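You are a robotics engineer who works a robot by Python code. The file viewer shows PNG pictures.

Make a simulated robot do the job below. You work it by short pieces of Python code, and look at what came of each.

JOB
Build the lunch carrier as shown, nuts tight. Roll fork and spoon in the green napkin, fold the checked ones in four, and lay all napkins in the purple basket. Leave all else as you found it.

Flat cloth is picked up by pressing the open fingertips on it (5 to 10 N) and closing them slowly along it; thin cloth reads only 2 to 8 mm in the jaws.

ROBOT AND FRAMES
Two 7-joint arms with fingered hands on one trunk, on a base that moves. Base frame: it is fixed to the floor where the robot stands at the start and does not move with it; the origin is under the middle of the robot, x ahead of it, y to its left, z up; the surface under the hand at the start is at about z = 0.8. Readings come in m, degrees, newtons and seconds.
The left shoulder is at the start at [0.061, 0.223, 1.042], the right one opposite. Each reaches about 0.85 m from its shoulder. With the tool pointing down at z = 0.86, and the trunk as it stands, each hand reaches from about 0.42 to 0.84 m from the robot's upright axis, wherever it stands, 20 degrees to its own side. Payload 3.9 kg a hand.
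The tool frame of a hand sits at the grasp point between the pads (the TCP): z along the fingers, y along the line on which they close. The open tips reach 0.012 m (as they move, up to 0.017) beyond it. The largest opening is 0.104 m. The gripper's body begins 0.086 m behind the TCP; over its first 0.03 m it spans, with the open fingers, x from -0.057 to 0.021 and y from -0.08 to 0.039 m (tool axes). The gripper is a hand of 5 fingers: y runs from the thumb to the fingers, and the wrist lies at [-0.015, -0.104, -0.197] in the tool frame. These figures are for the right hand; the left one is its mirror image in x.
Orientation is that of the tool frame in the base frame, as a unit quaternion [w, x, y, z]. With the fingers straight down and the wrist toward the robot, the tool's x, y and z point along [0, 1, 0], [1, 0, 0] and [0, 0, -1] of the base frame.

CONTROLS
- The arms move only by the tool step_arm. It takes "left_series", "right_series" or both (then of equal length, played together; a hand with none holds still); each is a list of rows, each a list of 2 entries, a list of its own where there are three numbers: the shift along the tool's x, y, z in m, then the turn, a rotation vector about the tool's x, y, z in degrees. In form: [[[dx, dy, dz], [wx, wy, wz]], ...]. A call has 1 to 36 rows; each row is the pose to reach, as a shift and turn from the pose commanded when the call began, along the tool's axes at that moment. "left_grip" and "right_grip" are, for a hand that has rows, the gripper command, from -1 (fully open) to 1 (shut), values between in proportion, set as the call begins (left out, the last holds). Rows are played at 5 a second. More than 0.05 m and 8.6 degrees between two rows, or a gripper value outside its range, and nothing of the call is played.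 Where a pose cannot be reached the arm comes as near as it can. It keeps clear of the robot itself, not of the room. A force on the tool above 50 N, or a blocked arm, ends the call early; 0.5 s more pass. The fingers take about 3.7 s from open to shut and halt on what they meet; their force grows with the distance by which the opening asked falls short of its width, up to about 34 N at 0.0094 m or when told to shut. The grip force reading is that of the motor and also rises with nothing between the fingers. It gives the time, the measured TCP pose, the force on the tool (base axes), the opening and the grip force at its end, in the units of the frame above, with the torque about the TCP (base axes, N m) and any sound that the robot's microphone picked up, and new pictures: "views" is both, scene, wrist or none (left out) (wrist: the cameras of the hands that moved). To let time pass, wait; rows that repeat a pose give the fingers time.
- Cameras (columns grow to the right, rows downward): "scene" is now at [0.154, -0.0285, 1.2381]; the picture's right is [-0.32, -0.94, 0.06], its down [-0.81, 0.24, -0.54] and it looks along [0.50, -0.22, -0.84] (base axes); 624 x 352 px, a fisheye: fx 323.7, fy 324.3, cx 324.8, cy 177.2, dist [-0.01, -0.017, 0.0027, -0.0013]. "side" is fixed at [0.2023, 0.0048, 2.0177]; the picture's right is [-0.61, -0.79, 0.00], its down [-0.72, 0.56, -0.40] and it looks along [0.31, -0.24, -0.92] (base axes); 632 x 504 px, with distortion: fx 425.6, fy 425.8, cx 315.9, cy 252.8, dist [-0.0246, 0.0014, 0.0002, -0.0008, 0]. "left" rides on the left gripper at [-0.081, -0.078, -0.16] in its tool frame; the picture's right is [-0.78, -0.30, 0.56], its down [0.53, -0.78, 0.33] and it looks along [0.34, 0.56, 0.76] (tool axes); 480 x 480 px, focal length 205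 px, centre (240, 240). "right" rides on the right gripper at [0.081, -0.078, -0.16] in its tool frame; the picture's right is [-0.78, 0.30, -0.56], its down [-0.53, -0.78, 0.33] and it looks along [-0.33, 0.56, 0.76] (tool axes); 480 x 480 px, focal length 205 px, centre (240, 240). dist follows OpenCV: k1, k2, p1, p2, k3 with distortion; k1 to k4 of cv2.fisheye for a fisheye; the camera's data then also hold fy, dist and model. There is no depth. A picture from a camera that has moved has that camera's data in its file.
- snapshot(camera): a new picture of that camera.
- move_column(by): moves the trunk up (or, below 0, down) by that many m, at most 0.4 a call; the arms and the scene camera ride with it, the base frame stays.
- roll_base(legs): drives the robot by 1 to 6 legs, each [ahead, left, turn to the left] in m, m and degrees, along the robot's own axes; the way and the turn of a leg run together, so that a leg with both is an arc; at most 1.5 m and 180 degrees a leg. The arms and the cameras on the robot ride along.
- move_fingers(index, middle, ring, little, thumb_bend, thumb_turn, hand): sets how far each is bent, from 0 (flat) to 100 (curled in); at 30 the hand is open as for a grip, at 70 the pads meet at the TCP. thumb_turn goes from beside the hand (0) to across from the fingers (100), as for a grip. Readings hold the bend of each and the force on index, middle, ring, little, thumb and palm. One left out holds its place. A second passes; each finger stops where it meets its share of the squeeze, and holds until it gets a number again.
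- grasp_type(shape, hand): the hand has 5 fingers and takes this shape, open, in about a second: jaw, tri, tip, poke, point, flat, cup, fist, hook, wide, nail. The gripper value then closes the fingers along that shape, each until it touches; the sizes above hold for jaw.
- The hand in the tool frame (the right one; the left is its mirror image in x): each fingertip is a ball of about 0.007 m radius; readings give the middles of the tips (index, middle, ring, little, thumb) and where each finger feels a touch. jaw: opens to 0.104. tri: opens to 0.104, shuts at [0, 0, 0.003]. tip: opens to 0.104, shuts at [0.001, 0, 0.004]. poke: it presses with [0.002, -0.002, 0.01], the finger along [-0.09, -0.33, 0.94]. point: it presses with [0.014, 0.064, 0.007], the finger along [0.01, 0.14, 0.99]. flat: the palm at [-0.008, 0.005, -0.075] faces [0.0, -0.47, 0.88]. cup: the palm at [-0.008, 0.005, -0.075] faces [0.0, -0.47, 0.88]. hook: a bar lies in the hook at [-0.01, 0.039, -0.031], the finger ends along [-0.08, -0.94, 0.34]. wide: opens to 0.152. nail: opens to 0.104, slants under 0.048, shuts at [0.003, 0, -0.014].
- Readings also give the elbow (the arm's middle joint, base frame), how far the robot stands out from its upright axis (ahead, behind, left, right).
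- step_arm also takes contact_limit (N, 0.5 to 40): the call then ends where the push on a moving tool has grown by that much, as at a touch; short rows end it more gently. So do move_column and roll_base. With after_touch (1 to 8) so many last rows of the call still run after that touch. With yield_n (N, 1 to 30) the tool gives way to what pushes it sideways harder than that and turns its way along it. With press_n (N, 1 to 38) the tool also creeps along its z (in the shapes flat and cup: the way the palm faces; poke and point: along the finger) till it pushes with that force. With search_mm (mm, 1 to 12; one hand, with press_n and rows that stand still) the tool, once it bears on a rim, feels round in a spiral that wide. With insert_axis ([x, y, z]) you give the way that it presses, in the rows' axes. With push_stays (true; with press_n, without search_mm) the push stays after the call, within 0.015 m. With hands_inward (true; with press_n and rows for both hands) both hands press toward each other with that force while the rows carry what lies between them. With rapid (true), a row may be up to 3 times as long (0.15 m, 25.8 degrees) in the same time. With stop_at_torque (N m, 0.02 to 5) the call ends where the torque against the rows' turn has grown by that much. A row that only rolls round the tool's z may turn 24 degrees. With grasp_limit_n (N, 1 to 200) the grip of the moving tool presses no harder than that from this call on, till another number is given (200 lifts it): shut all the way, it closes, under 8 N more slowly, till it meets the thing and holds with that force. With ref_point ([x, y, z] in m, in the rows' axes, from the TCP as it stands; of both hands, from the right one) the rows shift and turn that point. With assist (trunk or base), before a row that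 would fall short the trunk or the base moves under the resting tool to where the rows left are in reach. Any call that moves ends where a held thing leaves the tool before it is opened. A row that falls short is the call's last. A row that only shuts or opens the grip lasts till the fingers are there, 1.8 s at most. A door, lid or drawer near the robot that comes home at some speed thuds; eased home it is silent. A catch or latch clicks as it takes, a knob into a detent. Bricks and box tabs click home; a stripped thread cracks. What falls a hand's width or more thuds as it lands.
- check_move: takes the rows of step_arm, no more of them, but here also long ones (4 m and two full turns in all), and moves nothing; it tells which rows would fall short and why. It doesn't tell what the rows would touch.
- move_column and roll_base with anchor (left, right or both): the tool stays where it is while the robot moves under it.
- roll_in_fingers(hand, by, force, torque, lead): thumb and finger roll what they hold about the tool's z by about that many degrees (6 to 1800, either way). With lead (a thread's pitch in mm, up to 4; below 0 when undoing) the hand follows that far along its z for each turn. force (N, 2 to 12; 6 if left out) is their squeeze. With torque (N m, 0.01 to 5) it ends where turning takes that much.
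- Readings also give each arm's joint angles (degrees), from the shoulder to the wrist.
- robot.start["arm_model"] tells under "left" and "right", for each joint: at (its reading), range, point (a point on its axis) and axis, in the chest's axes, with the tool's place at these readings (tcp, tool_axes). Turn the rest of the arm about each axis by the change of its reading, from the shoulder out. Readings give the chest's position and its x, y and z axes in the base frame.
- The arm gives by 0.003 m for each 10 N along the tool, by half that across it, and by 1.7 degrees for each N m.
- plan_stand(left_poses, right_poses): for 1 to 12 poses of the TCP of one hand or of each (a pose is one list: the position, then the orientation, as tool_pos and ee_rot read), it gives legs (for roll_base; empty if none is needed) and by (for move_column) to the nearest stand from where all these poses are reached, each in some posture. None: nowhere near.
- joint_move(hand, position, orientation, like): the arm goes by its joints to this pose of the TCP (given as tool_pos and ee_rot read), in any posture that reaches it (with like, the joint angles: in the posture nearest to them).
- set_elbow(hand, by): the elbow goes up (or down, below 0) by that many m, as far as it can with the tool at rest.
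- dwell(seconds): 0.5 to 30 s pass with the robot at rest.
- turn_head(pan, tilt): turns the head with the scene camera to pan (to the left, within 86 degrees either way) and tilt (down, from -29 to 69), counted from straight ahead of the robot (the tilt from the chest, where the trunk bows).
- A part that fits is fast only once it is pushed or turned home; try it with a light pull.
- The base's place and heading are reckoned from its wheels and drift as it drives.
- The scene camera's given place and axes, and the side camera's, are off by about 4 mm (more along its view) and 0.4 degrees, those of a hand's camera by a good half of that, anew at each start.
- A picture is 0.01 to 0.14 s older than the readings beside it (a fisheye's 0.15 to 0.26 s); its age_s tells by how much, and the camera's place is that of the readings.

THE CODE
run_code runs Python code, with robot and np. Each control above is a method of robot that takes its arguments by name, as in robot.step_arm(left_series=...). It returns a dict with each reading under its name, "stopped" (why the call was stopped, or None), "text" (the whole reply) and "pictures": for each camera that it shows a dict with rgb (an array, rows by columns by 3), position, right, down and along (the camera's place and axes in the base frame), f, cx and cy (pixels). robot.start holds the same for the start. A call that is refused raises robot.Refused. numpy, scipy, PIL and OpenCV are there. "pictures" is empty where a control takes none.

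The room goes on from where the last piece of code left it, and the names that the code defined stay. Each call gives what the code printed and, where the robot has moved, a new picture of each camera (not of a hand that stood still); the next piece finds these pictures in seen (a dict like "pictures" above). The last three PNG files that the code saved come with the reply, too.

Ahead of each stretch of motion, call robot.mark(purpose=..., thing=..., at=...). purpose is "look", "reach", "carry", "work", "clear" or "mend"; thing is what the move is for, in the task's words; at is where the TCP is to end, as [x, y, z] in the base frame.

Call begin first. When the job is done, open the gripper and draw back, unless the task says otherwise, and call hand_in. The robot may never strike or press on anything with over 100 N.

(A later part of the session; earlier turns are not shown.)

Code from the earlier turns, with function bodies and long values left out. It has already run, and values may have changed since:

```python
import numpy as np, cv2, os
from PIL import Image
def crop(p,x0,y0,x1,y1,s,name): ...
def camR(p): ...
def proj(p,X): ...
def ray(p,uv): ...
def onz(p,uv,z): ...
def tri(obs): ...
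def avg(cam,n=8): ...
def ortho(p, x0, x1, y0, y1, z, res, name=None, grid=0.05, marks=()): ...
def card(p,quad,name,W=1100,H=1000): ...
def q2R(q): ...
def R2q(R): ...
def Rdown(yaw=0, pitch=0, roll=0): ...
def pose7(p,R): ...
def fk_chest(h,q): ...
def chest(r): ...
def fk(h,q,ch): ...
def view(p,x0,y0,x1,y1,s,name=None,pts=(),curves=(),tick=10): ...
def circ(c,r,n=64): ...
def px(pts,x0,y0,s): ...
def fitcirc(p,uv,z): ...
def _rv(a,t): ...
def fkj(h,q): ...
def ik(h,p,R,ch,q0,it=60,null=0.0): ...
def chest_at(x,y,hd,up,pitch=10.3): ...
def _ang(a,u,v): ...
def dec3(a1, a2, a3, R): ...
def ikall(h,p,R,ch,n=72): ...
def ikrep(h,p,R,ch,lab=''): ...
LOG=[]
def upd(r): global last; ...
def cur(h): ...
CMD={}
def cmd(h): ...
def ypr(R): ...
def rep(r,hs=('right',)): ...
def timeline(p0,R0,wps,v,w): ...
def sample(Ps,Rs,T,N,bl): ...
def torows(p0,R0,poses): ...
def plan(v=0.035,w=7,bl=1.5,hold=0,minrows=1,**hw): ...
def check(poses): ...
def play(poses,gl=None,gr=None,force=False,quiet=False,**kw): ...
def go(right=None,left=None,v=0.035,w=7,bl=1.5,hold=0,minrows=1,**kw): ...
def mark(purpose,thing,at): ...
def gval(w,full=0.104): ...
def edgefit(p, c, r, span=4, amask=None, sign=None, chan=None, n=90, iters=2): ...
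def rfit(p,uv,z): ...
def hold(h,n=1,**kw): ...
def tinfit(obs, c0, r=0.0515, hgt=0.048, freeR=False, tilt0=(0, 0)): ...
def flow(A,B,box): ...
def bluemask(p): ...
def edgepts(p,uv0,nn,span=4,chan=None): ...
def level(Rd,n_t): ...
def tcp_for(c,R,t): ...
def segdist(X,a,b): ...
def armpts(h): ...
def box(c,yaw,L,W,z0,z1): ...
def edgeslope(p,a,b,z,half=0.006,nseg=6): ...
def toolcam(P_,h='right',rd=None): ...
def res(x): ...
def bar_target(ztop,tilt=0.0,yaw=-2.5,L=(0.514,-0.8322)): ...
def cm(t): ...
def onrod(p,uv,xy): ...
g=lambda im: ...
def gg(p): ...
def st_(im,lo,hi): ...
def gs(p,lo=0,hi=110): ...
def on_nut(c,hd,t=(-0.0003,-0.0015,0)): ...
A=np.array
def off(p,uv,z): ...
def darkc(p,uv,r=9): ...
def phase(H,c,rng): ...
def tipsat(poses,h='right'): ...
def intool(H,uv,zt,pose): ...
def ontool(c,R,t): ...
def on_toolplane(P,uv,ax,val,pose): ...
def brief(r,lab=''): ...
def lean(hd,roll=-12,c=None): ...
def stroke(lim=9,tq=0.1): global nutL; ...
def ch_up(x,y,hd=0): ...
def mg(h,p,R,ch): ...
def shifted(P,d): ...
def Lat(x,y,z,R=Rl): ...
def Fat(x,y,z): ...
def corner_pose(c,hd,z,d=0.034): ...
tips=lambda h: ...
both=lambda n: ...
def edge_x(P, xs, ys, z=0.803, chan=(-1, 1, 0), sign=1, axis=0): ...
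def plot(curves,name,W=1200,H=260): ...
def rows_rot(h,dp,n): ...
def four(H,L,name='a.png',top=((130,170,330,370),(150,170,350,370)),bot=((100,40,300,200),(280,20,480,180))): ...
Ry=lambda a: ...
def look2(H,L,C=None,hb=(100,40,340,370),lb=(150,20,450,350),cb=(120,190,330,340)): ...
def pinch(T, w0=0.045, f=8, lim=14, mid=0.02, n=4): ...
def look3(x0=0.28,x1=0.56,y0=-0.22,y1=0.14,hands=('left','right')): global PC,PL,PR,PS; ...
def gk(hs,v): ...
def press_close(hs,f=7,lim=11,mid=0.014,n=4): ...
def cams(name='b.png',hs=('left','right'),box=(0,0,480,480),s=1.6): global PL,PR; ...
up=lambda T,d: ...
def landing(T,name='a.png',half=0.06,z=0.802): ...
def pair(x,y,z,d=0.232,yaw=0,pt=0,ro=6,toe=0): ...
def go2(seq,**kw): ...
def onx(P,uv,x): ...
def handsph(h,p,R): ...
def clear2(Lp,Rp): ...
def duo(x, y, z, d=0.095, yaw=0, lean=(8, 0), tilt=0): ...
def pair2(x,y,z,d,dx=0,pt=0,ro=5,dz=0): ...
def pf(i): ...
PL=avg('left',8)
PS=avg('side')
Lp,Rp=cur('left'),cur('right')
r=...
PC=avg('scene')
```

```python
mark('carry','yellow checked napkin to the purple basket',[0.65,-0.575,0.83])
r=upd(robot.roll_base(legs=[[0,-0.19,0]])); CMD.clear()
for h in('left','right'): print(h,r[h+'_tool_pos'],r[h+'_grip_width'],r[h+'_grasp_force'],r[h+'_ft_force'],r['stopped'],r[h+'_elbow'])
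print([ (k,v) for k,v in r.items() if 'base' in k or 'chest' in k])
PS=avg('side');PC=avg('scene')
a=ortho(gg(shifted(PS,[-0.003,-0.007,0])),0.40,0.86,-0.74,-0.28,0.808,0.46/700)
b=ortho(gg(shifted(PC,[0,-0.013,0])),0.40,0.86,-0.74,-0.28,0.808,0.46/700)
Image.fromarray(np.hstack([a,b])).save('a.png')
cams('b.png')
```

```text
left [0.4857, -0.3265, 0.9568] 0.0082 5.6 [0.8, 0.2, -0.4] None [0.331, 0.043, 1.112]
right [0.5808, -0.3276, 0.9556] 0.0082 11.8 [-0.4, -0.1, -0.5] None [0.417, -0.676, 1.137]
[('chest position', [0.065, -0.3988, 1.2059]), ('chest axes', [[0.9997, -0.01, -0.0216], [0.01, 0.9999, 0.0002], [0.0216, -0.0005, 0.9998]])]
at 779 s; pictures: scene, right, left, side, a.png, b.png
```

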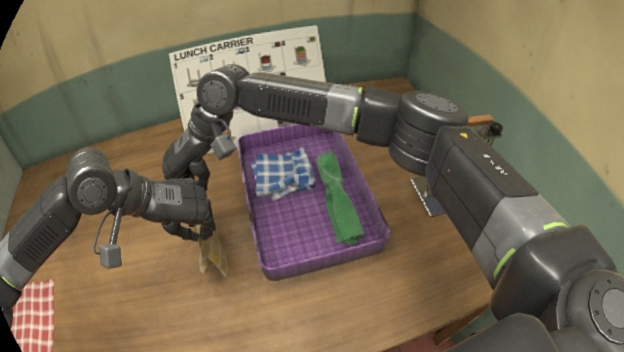

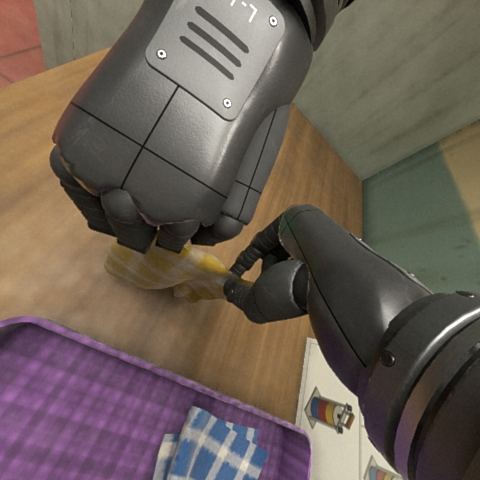

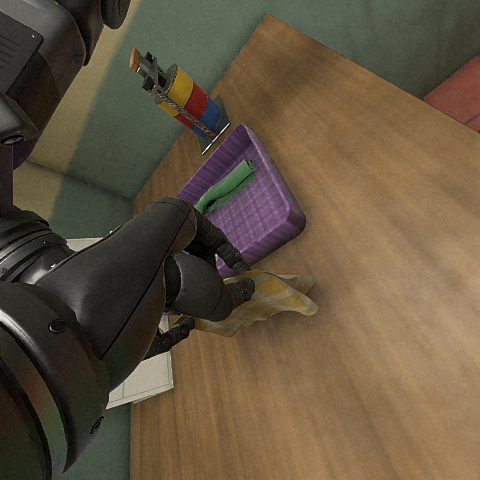

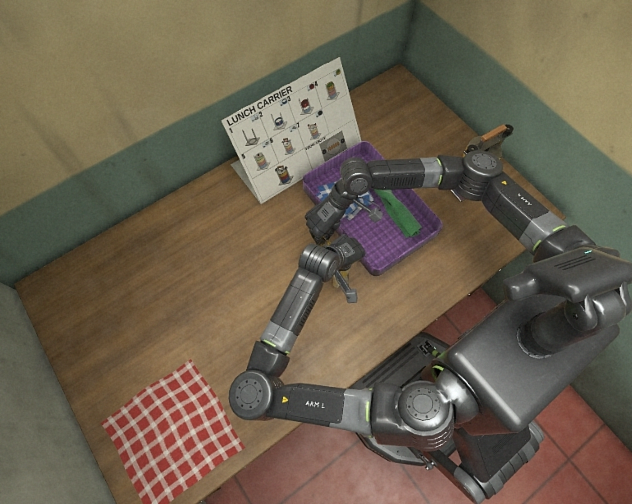

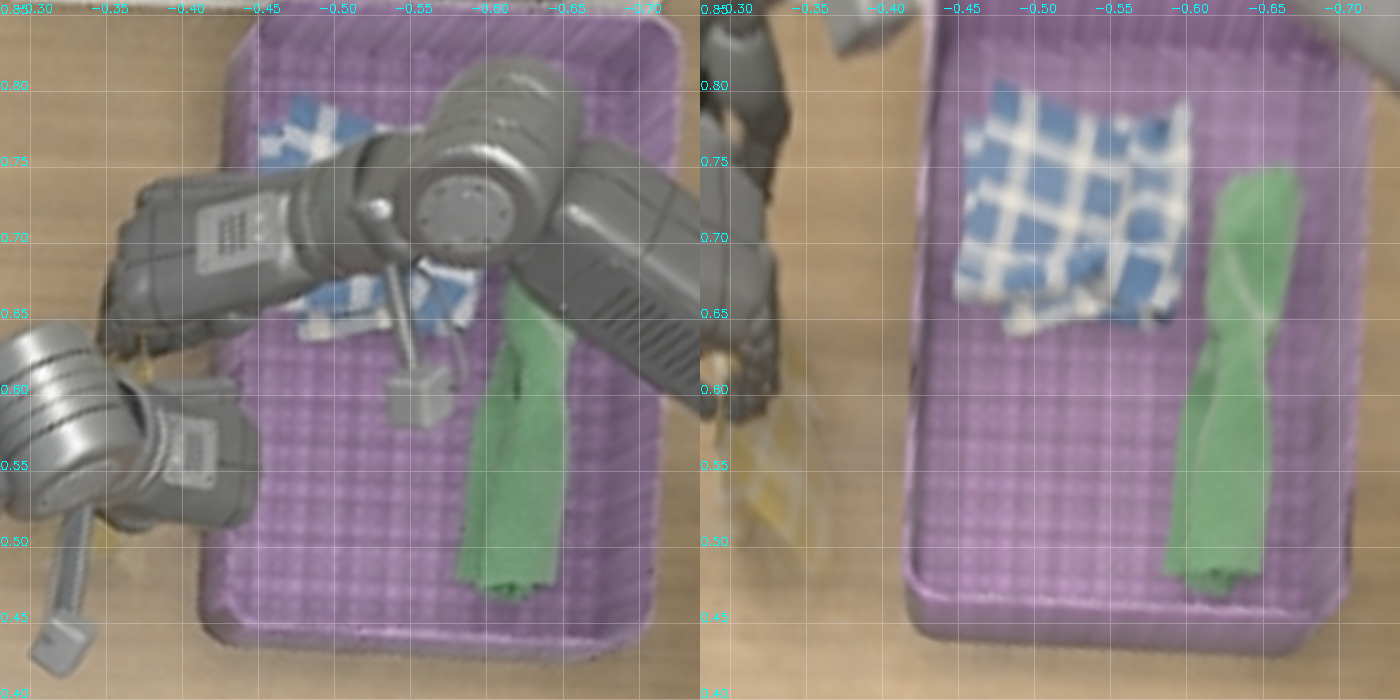

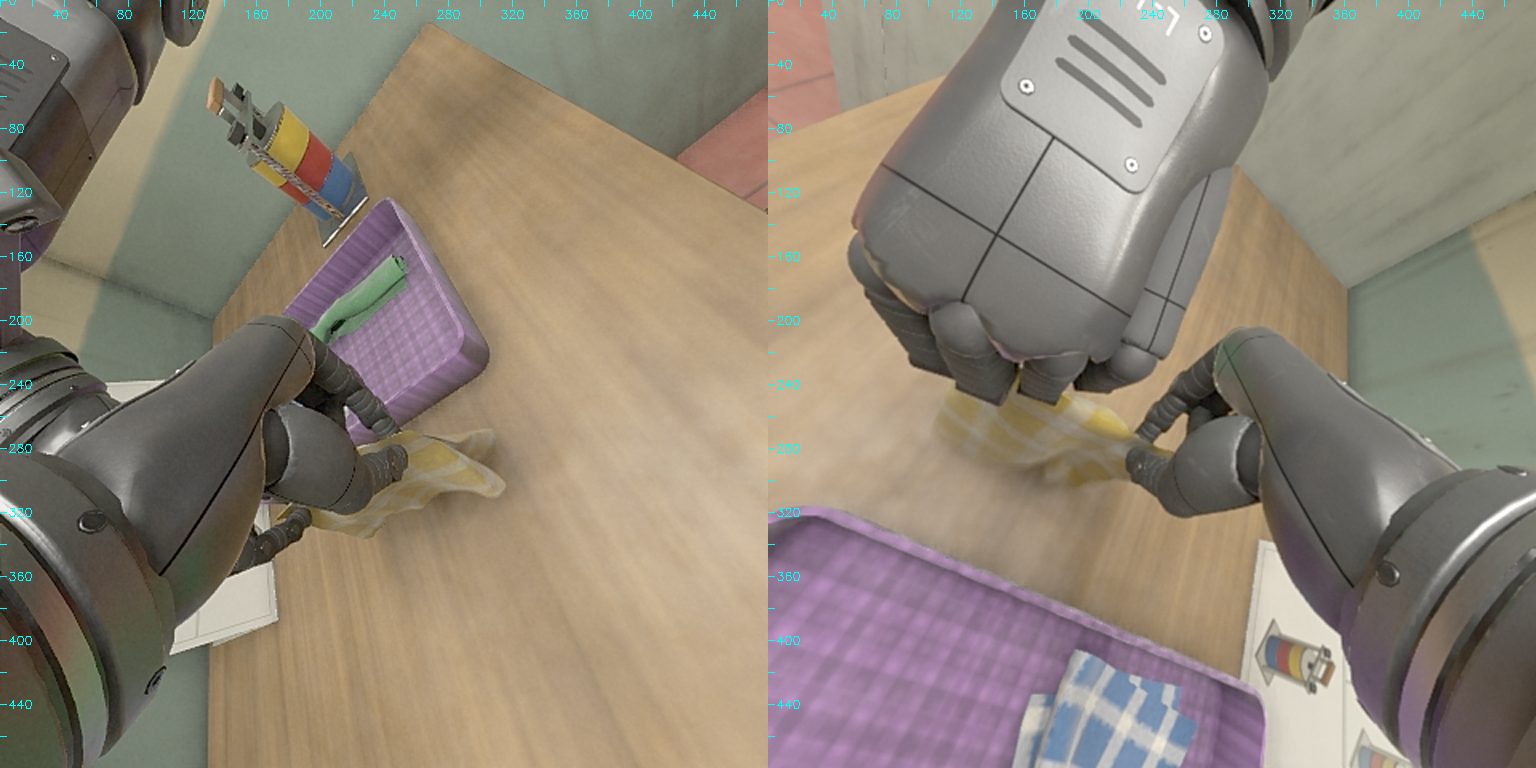

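```python
xc=0.595
def layseq(xc,lean,dy=0,dz=0):
    return [duo(xc,-0.375+dy,0.96,0.095,-2.5,lean,0),duo(xc,-0.44+dy,0.945,0.095,-2.5,lean,2),duo(xc,-0.495+dy,0.91,0.095,-2.5,lean,5),duo(xc,-0.55+dy,0.885,0.095,-2.5,lean,6),
            duo(xc,-0.570+dy,0.862,0.095,-2.5,lean,6),duo(xc,-0.566+dy,0.838+dz,0.095,-2.5,lean,6),duo(xc,-0.568+dy,0.830+dz,0.095,-2.5,lean,6)]
seq=layseq(xc,(11,6))
for s in seq: print(clear2(s['left'],s['right']))
ps=plan(v=0.02,right=[s['right'] for s in seq],left=[s['left'] for s in seq]); print(len(ps['left']),check(ps))
for h,sg in(('right',1),('left',-1)):
    p,R=seq[-1][h]; print(h,p,p+R@A([-0.015*sg,-0.104,-0.197]))
```

```text
(np.float64(0.027), 5, 7)
(np.float64(0.027), 5, 7)
(np.float64(0.026), 5, 7)
(np.float64(0.026), 5, 7)
(np.float64(0.026), 5, 7)
(np.float64(0.026), 5, 7)
(np.float64(0.026), 5, 7)
19 every row is in reach
right [ 0.6425 -0.5701  0.83  ] [ 0.6326 -0.6938  1.0156]
left [ 0.5475 -0.5659  0.83  ] [ 0.5264 -0.4821  1.0359]
at 780 s; pictures: scene, side
```

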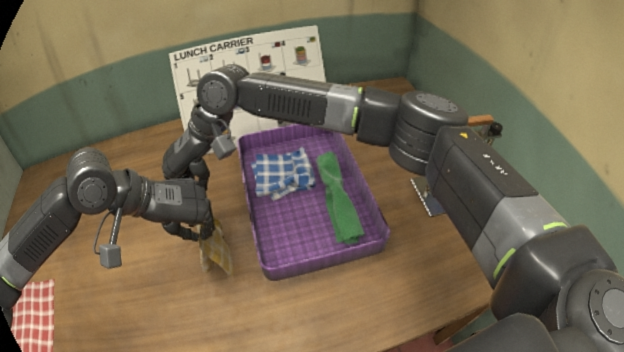

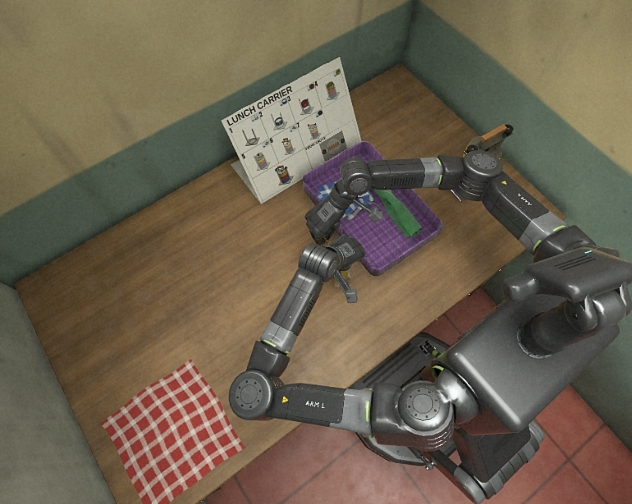

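```python
vs=[0.025,0.022,0.018,0.016,0.012,0.012,0.008]
r=go(right=[s['right']+(v,) for s,v in zip(seq,vs)],left=[s['left']+(v,) for s,v in zip(seq,vs)],quiet=True)
for h in('left','right'): print(h,r[h+'_tool_pos'],r[h+'_grip_width'],r[h+'_grasp_force'],r[h+'_ft_force'],r['stopped'],r[h+'_elbow'])
cams('b.png')
PC=avg('scene'); view(gg(PC),200,100,420,300,4,'a.png')
```

```text
left [0.5474, -0.5649, 0.8306] 0.0086 5.7 [0.9, -0.1, 0.4] None [0.398, -0.204, 1.061]
right [0.6427, -0.5692, 0.8297] 0.0082 11.6 [-1.4, -0.7, 0.6] None [0.348, -0.789, 1.068]
at 786 s; pictures: scene, right, left, side, b.png, a.png
```

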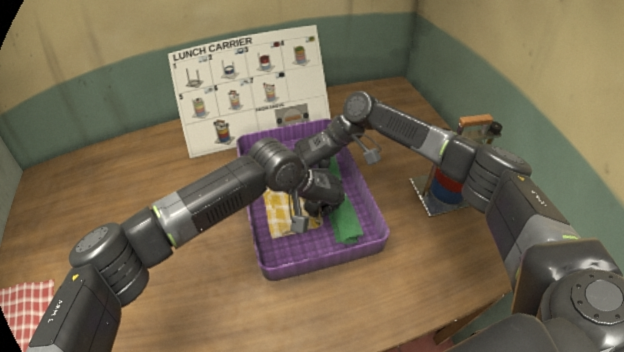

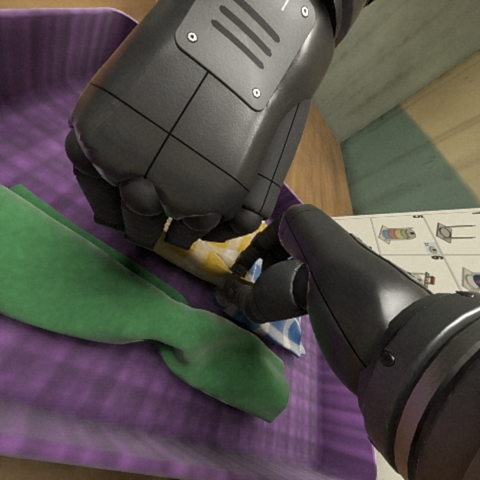

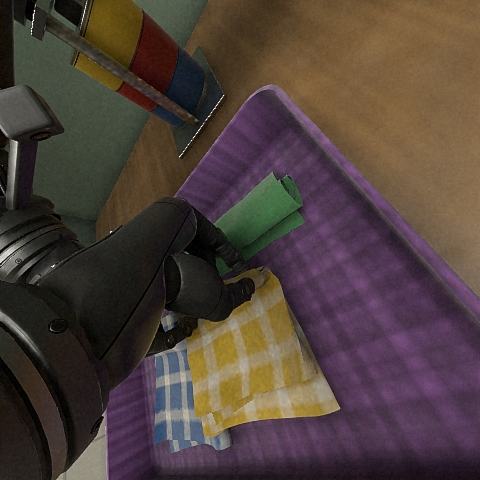

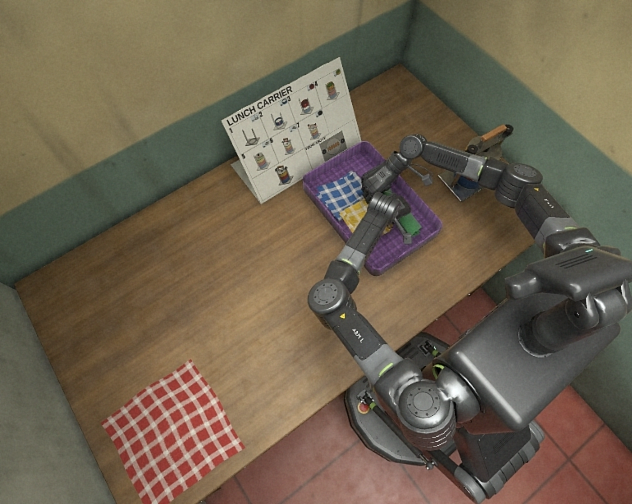

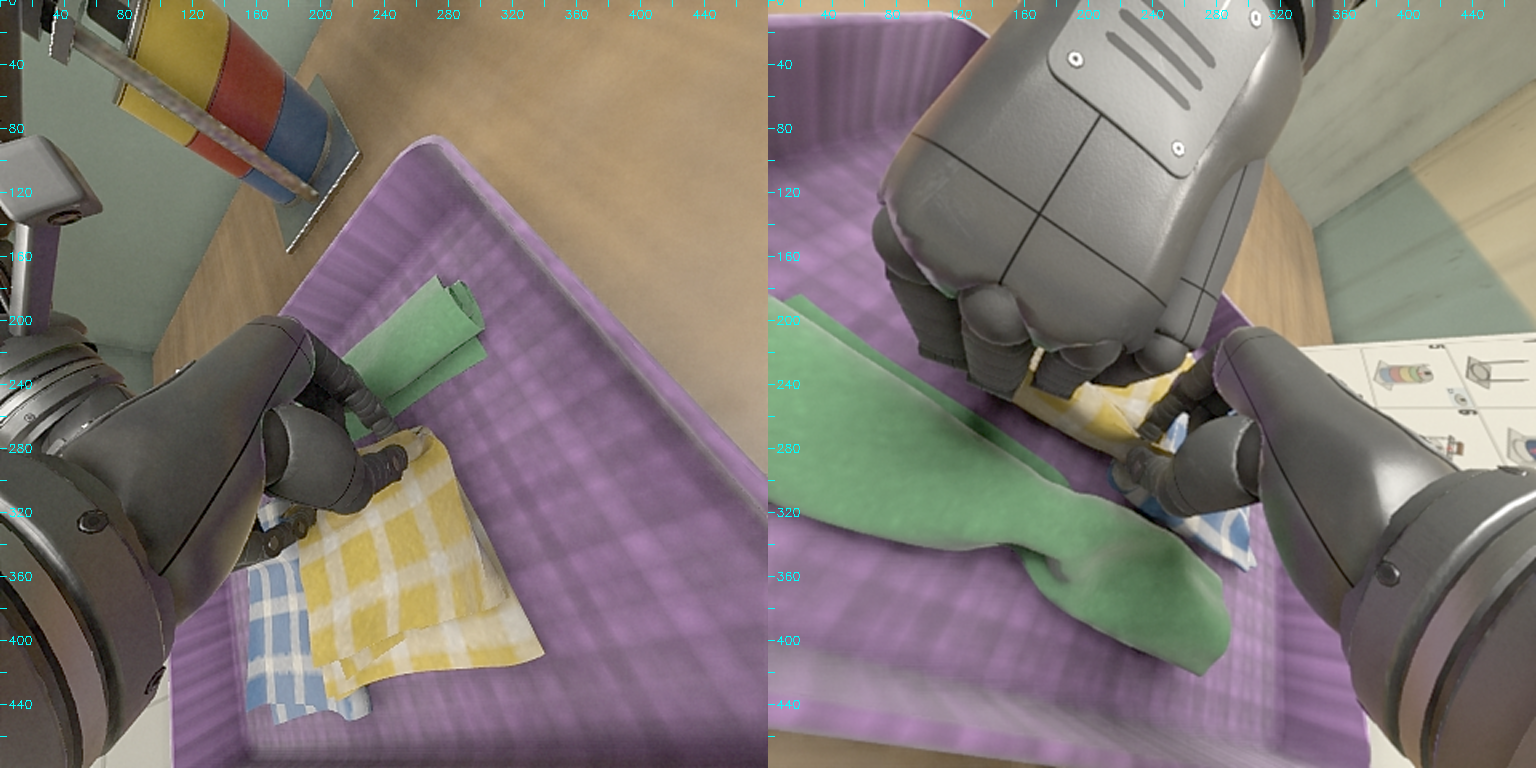

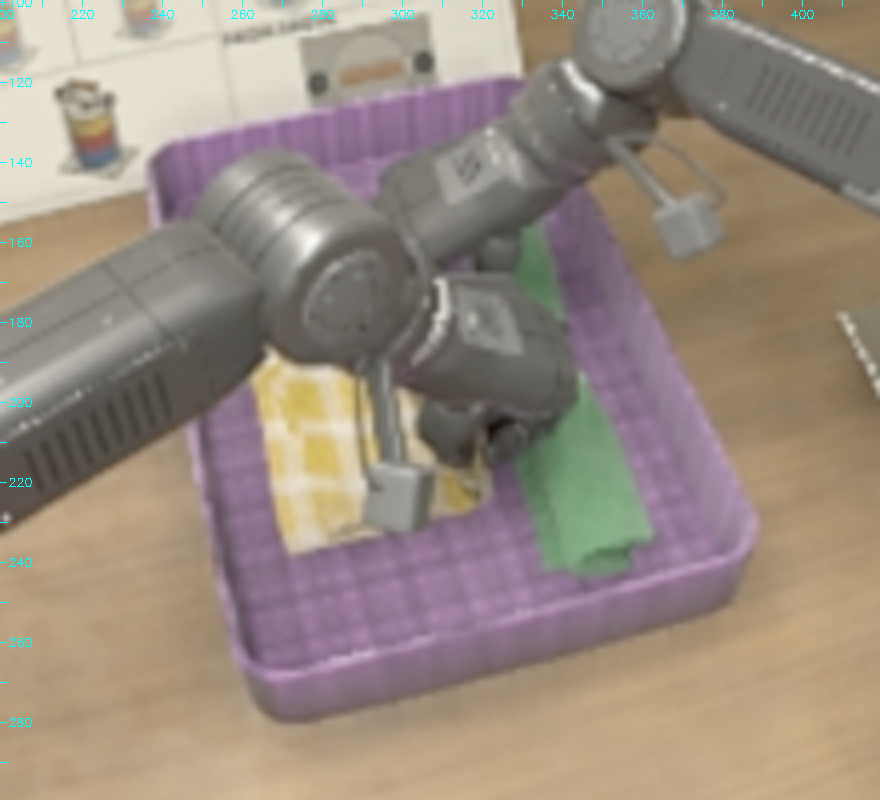

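```python
mark('clear','yellow checked napkin',[0.6425,-0.55,0.93])
s=seq[-1]
r=go2([s],minrows=5,gl=gval(0.026),gr=gval(0.026),quiet=True)
for h in('left','right'): print(h,r[h+'_tool_pos'],r[h+'_grip_width'],r[h+'_grasp_force'],r[h+'_ft_force'],r['stopped'])
s1=duo(xc,-0.568,0.86,0.095,-2.5,(11,6),6); s2=duo(xc-0.005,-0.55,0.93,0.115,-2.5,(11,6),4)
r=go(right=[s1['right']+(0.015,),s2['right']],left=[s1['left']+(0.015,),s2['left']],quiet=True)
for h in('left','right'): print(h,r[h+'_tool_pos'],r[h+'_grip_width'],r[h+'_grasp_force'],r[h+'_ft_force'],r['stopped'])
cams('b.png')
a=ortho(gs(PL,20,190),0.45,0.80,-0.70,-0.35,0.812,0.35/700)
Image.fromarray(a).save('a.png')
```

```text
left [0.5474, -0.5649, 0.8304] 0.0269 0.0 [0.7, 0.3, -0.3] None
right [0.6428, -0.5693, 0.8295] 0.0273 0.1 [-1.1, -0.7, 0.1] None
left [0.5316, -0.5458, 0.9308] 0.0269 0.1 [0.7, 0.1, -0.4] None
right [0.6476, -0.5522, 0.9305] 0.0277 0.1 [-1.1, -0.8, -0.2] None
at 789 s; pictures: scene, right, left, side, b.png, a.png
```

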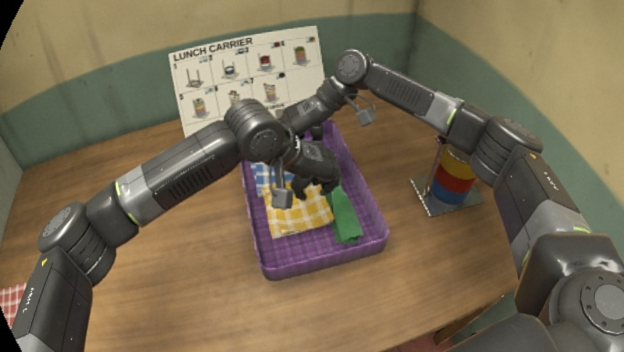

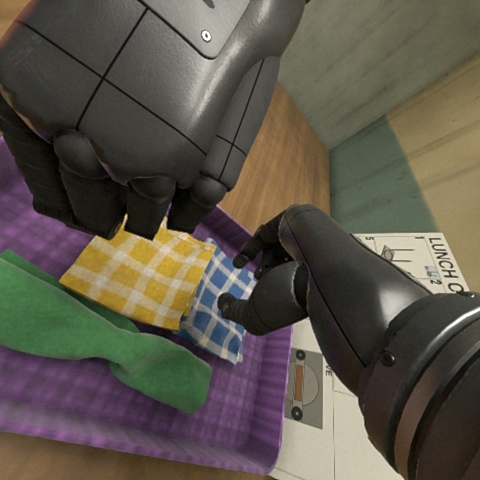

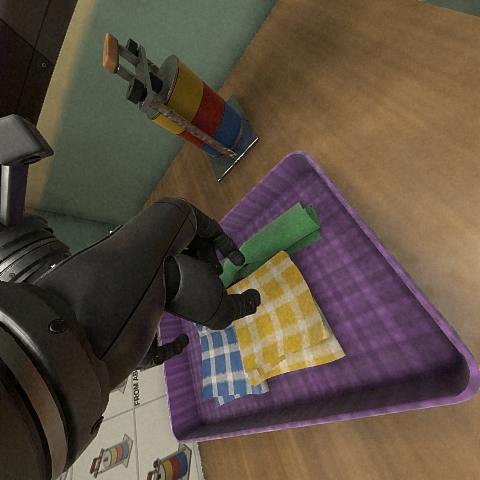

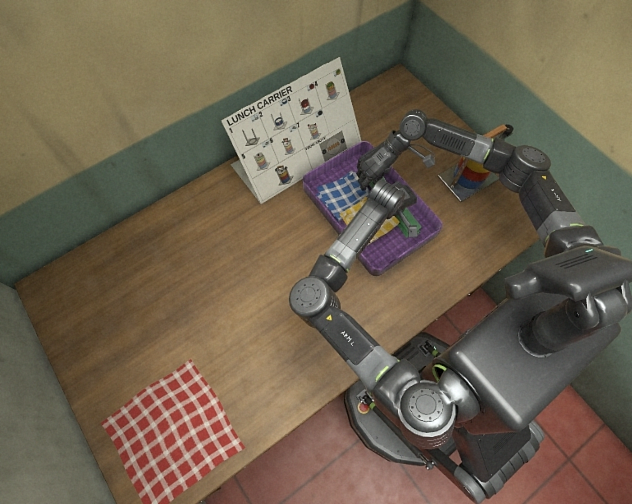

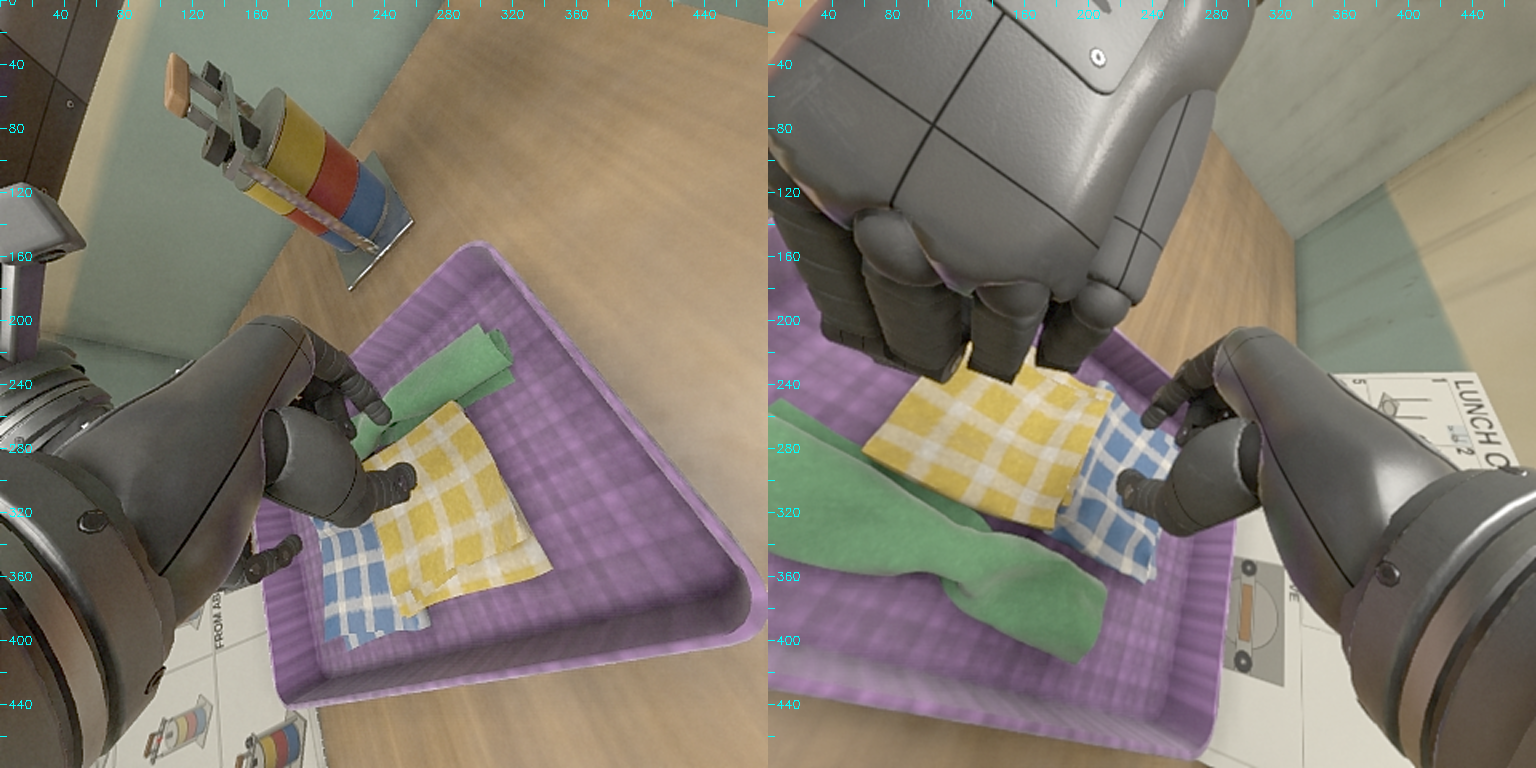

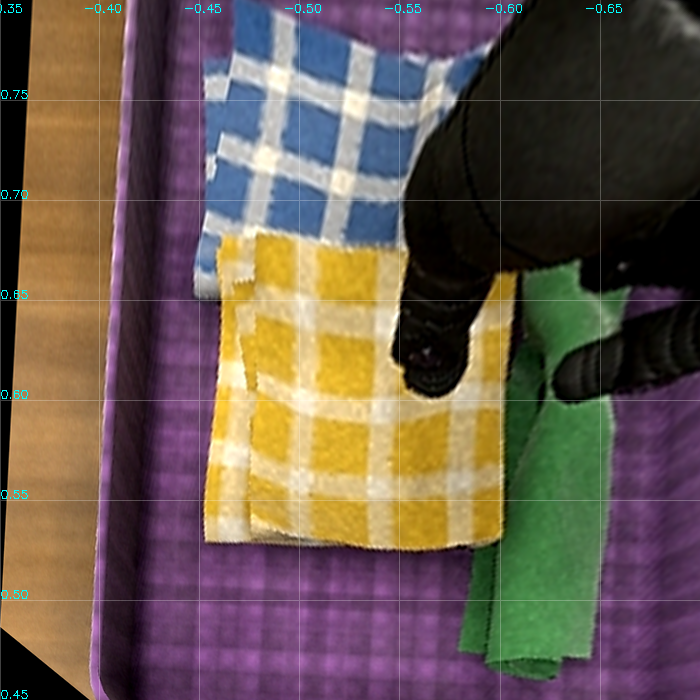

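```python
print(len(LOG),type(LOG[-1]))
for r in LOG:
    try:
        if r['time']>690:
            print(round(r['time'],1),'L',r.get('left_tool_pos'),np.round(ypr(q2R(r['left_ee_rot'])),1) if 'left_ee_rot' in r else '',r.get('left_grip_width'),r.get('left_grasp_force'),'R',r.get('right_tool_pos'),np.round(ypr(q2R(r['right_ee_rot'])),1) if 'right_ee_rot' in r else '',r.get('right_grip_width'),r.get('right_grasp_force'))
    except Exception as e: print('x',e); break
PS=avg('side')
a=ortho(gg(shifted(PS,[-0.003,-0.007,0])),0.22,0.66,0.08,0.52,0.803,0.44/800,'a.png')
```

```text
308 <class 'dict'>
690.4 L [0.6312, 0.084, 0.8097] [-0.3 -0.6 -3.4] 0.0265 3.9 R [0.6249, -0.1463, 0.8116] [-1.  -0.5  3.1] 0.0378 0.0
691.7 L [0.6324, 0.0837, 0.8103] [-0.3 -0.6 -3.5] 0.0113 3.3 R [0.6241, -0.1456, 0.8101] [-0.8 -1.   3.1] 0.0137 6.9
692.6 L [0.6324, 0.0835, 0.8106] [-0.3 -0.6 -3.5] 0.0082 11.9 R [0.6241, -0.1456, 0.8108] [-1.  -1.   3.2] 0.009 11.8
694.2 L [0.6234, 0.0845, 0.8314] [-0.2 -1.  -3.4] 0.0 2.0 R [0.6165, -0.1461, 0.8341] [-1.  -1.1  3. ] 0.009 11.6
695.8 L [0.6161, 0.0766, 0.8307] [-0.3 -0.8 -3.1] 0.039 0.1 R [0.6169, -0.1459, 0.834] [-1.  -1.1  3. ] 0.009 11.6
697.1 L [0.6165, 0.0761, 0.8149] [-0.3 -0.8 -3.1] 0.039 0.0 R [0.6169, -0.1459, 0.8339] [-1.  -1.2  3. ] 0.009 11.8
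698.5 L [0.6168, 0.0756, 0.8121] [-0.3 -0.2 -3. ] 0.0386 0.0 R [0.6163, -0.146, 0.8341] [-1.  -1.1  3. ] 0.009 12.0
699.6 L [0.6165, 0.0752, 0.8096] [ 0.2 -0.5 -2.9] 0.0172 12.5 R [0.6168, -0.146, 0.8341] [-1.  -1.1  3. ] 0.009 12.2
700.4 L [0.6168, 0.0755, 0.8106] [ 0.2 -0.4 -3. ] 0.0117 11.7 R [0.6167, -0.1461, 0.834] [-1.  -1.1  3. ] 0.009 12.3
702.3 L [0.6161, 0.0744, 0.8314] [ 0.2 -0.7 -2.9] 0.0105 11.6 R [0.617, -0.146, 0.8339] [-1.  -1.2  3. ] 0.009 12.2
704.3 L [0.6086, 0.0773, 0.8211] [ 0.2 -0.7 -2.9] 0.0402 0.1 R [0.6169, -0.146, 0.8339] [-1.  -1.2  3. ] 0.009 11.4
705.5 L [0.6008, 0.078, 0.8351] [ 0.2 -0.7 -2.9] 0.0402 0.0 R [0.6169, -0.146, 0.8339] [-1.  -1.2  3. ] 0.009 12.5
707.2 L [0.6156, 0.0675, 0.8161] [-0.2  7.6 -3. ] 0.0406 0.1 R [0.6169, -0.146, 0.8339] [-1.  -1.1  3. ] 0.009 12.1
708.3 L [0.6162, 0.0668, 0.816] [-0.2  7.6 -3. ] 0.0406 0.1 R [0.6166, -0.146, 0.834] [-1.  -1.1  3. ] 0.009 11.9
710.0 L [0.5898, 0.0697, 0.8159] [-0.2  7.6 -3.1] 0.0413 0.0 R [0.6168, -0.1462, 0.8339] [-1.  -1.2  3. ] 0.009 11.5
711.5 L [0.5891, 0.0697, 0.8122] [ 0.2  0.3 -3.1] 0.0421 0.2 R [0.6166, -0.1459, 0.834] [-1.  -1.1  3. ] 0.009 12.2
712.7 L [0.5889, 0.0691, 0.8117] [ 0.1  0.4 -3.2] 0.0285 1.5 R [0.6163, -0.1461, 0.8343] [-1.  -1.1  3. ] 0.009 12.1
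713.6 L [0.5889, 0.0696, 0.8099] [ 0.1  0.6 -3. ] 0.0152 11.3 R [0.6166, -0.146, 0.8342] [-1.  -1.1  3. ] 0.009 11.7
714.2 L [0.5892, 0.0694, 0.8103] [ 0.1  0.6 -3. ] 0.0125 12.0 R [0.6167, -0.1461, 0.834] [-1.  -1.1  3. ] 0.009 11.6
716.0 L [0.5886, 0.0692, 0.8316] [ 0.1  0.2 -3. ] 0.0121 11.9 R [0.6169, -0.146, 0.8339] [-1.  -1.2  3. ] 0.009 11.9
720.9 L [0.4217, -0.0164, 0.8963] [  0.2 -21.2  -8. ] 0.0117 11.9 R [0.4046, -0.2337, 0.8996] [  0.1 -20.8   8.2] 0.009 11.9
724.8 L [0.5498, -0.0379, 0.8172] [  0.3 -12.1  -4.8] 0.0117 12.6 R [0.5647, -0.2543, 0.8208] [ -0.1 -11.9   4.9] 0.009 11.9
726.7 L [0.5469, -0.0378, 0.82] [-0.1 -3.3 -5.1] 0.0503 0.0 R [0.5674, -0.2541, 0.8204] [ -0.1 -10.1   5.2] 0.0242 0.0
731.0 L [0.6451, -0.0375, 0.8482] [-0.1  2.6 -4.9] 0.0507 0.0 R [0.6175, -0.2542, 0.8503] [ 0.3 -5.9  5.3] 0.0242 0.0
733.3 L [0.5071, -0.0413, 0.8335] [-0.1 -0.2 -3.9] 0.0113 0.0 R [0.5335, -0.2436, 0.8346] [ 0.1 -0.5  4.1] 0.0117 0.2
734.8 L [0.5072, -0.0416, 0.8158] [-0.1 -0.2 -3.9] 0.0199 0.0 R [0.5338, -0.2435, 0.8168] [ 0.1 -0.5  4.1] 0.0195 0.1
736.0 L [0.5076, -0.042, 0.8129] [-0.1  0.2 -3.9] 0.0179 0.1 R [0.5333, -0.2438, 0.8128] [ 0.2 -0.4  4.1] 0.0195 0.0
739.2 L [0.5436, -0.0423, 0.8113] [-0.1  0.4 -4. ] 0.092 0.1 R [0.5602, -0.243, 0.8121] [ 0.2 -0.2  4.2] 0.071 0.1
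740.5 L [0.5432, -0.0419, 0.8289] [-0.1 -0.2 -3.9] 0.0885 0.0 R [0.5607, -0.2439, 0.8299] [ 0.2 -0.5  4.1] 0.0714 0.0
743.6 L [0.5454, -0.0451, 0.8345] [ 4.2  3.1 -3.8] 0.0199 0.0 R [0.5659, -0.2364, 0.8328] [6.8 3.  3.7] 0.0144 0.2
745.2 L [0.5451, -0.045, 0.8166] [ 4.2  3.1 -4. ] 0.025 0.1 R [0.566, -0.2368, 0.8139] [6.8 3.  3.7] 0.0199 0.2
746.4 L [0.5446, -0.0452, 0.8138] [ 4.1  3.1 -4. ] 0.0257 0.2 R [0.5657, -0.2365, 0.8134] [6.8 3.1 3.8] 0.0207 0.1
749.8 L [0.5413, -0.0452, 0.8115] [ 4.1  1.  -3.8] 0.0909 0.0 R [0.5398, -0.2362, 0.8112] [6.  1.3 4.1] 0.0901 0.0
759.2 L [0.6722, -0.0202, 0.8439] [ 1.8  6.1 -4.2] 0.0936 0.1 R [0.5392, -0.2362, 0.811] [6.1 1.1 4.2] 0.0866 0.0
761.8 L [0.6195, -0.0155, 0.871] [-15.    2.5  -2. ] 0.0936 0.0 R [0.5757, -0.2501, 0.8643] [14.6 -0.8  2.6] 0.0936 0.0
765.4 L [0.4826, -0.1306, 0.8409] [-90.1  -0.    8.1] 0.0339 0.1 R [0.5798, -0.1303, 0.8413] [89.8 -1.  -0.6] 0.0312 0.1
767.0 L [0.4837, -0.1301, 0.8157] [-90.   -0.    8.1] 0.0394 0.2 R [0.5803, -0.1303, 0.8161] [89.7 -1.  -0.5] 0.0374 0.0
768.2 L [0.4842, -0.1316, 0.8123] [-90.    0.3   8.4] 0.0382 0.0 R [0.5801, -0.1299, 0.8125] [89.7 -0.6 -0.7] 0.0386 0.0
769.8 L [0.4848, -0.1309, 0.8109] [-89.9   0.2   8.4] 0.0129 6.0 R [0.58, -0.13, 0.8111] [89.8 -0.9 -0.6] 0.0133 4.4
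770.5 L [0.4847, -0.1314, 0.8114] [-89.9   0.2   8.4] 0.009 12.3 R [0.5799, -0.1298, 0.8112] [89.8 -0.8 -0.6] 0.0113 11.9
772.5 L [0.4843, -0.1301, 0.8579] [-90.   -0.    8.3] 0.0082 4.6 R [0.5805, -0.1307, 0.857] [89.7 -1.  -0.5] 0.0082 12.0
774.6 L [0.4855, -0.1309, 0.9568] [-90.   -0.    8.3] 0.0082 5.2 R [0.5804, -0.1316, 0.9556] [89.7 -1.  -0.5] 0.0082 12.0
777.8 L [0.4857, -0.3265, 0.9568] [-90.2  -0.1   8.3] 0.0082 5.6 R [0.5808, -0.3276, 0.9556] [89.5 -1.  -0.5] 0.0082 11.8
785.7 L [0.5474, -0.5649, 0.8306] [-92.5  -5.8  11. ] 0.0086 5.7 R [0.6427, -0.5692, 0.8297] [87.3  6.2 -5.9] 0.0082 11.6
787.9 L [0.5474, -0.5649, 0.8304] [-92.6  -5.8  11. ] 0.0269 0.0 R [0.6428, -0.5693, 0.8295] [87.3  6.2 -5.9] 0.0273 0.1
789.4 L [0.5316, -0.5458, 0.9308] [-92.2  -4.   10.8] 0.0269 0.1 R [0.6476, -0.5522, 0.9305] [87.4  3.9 -5.8] 0.0277 0.1
at 789 s; pictures: a.png
```

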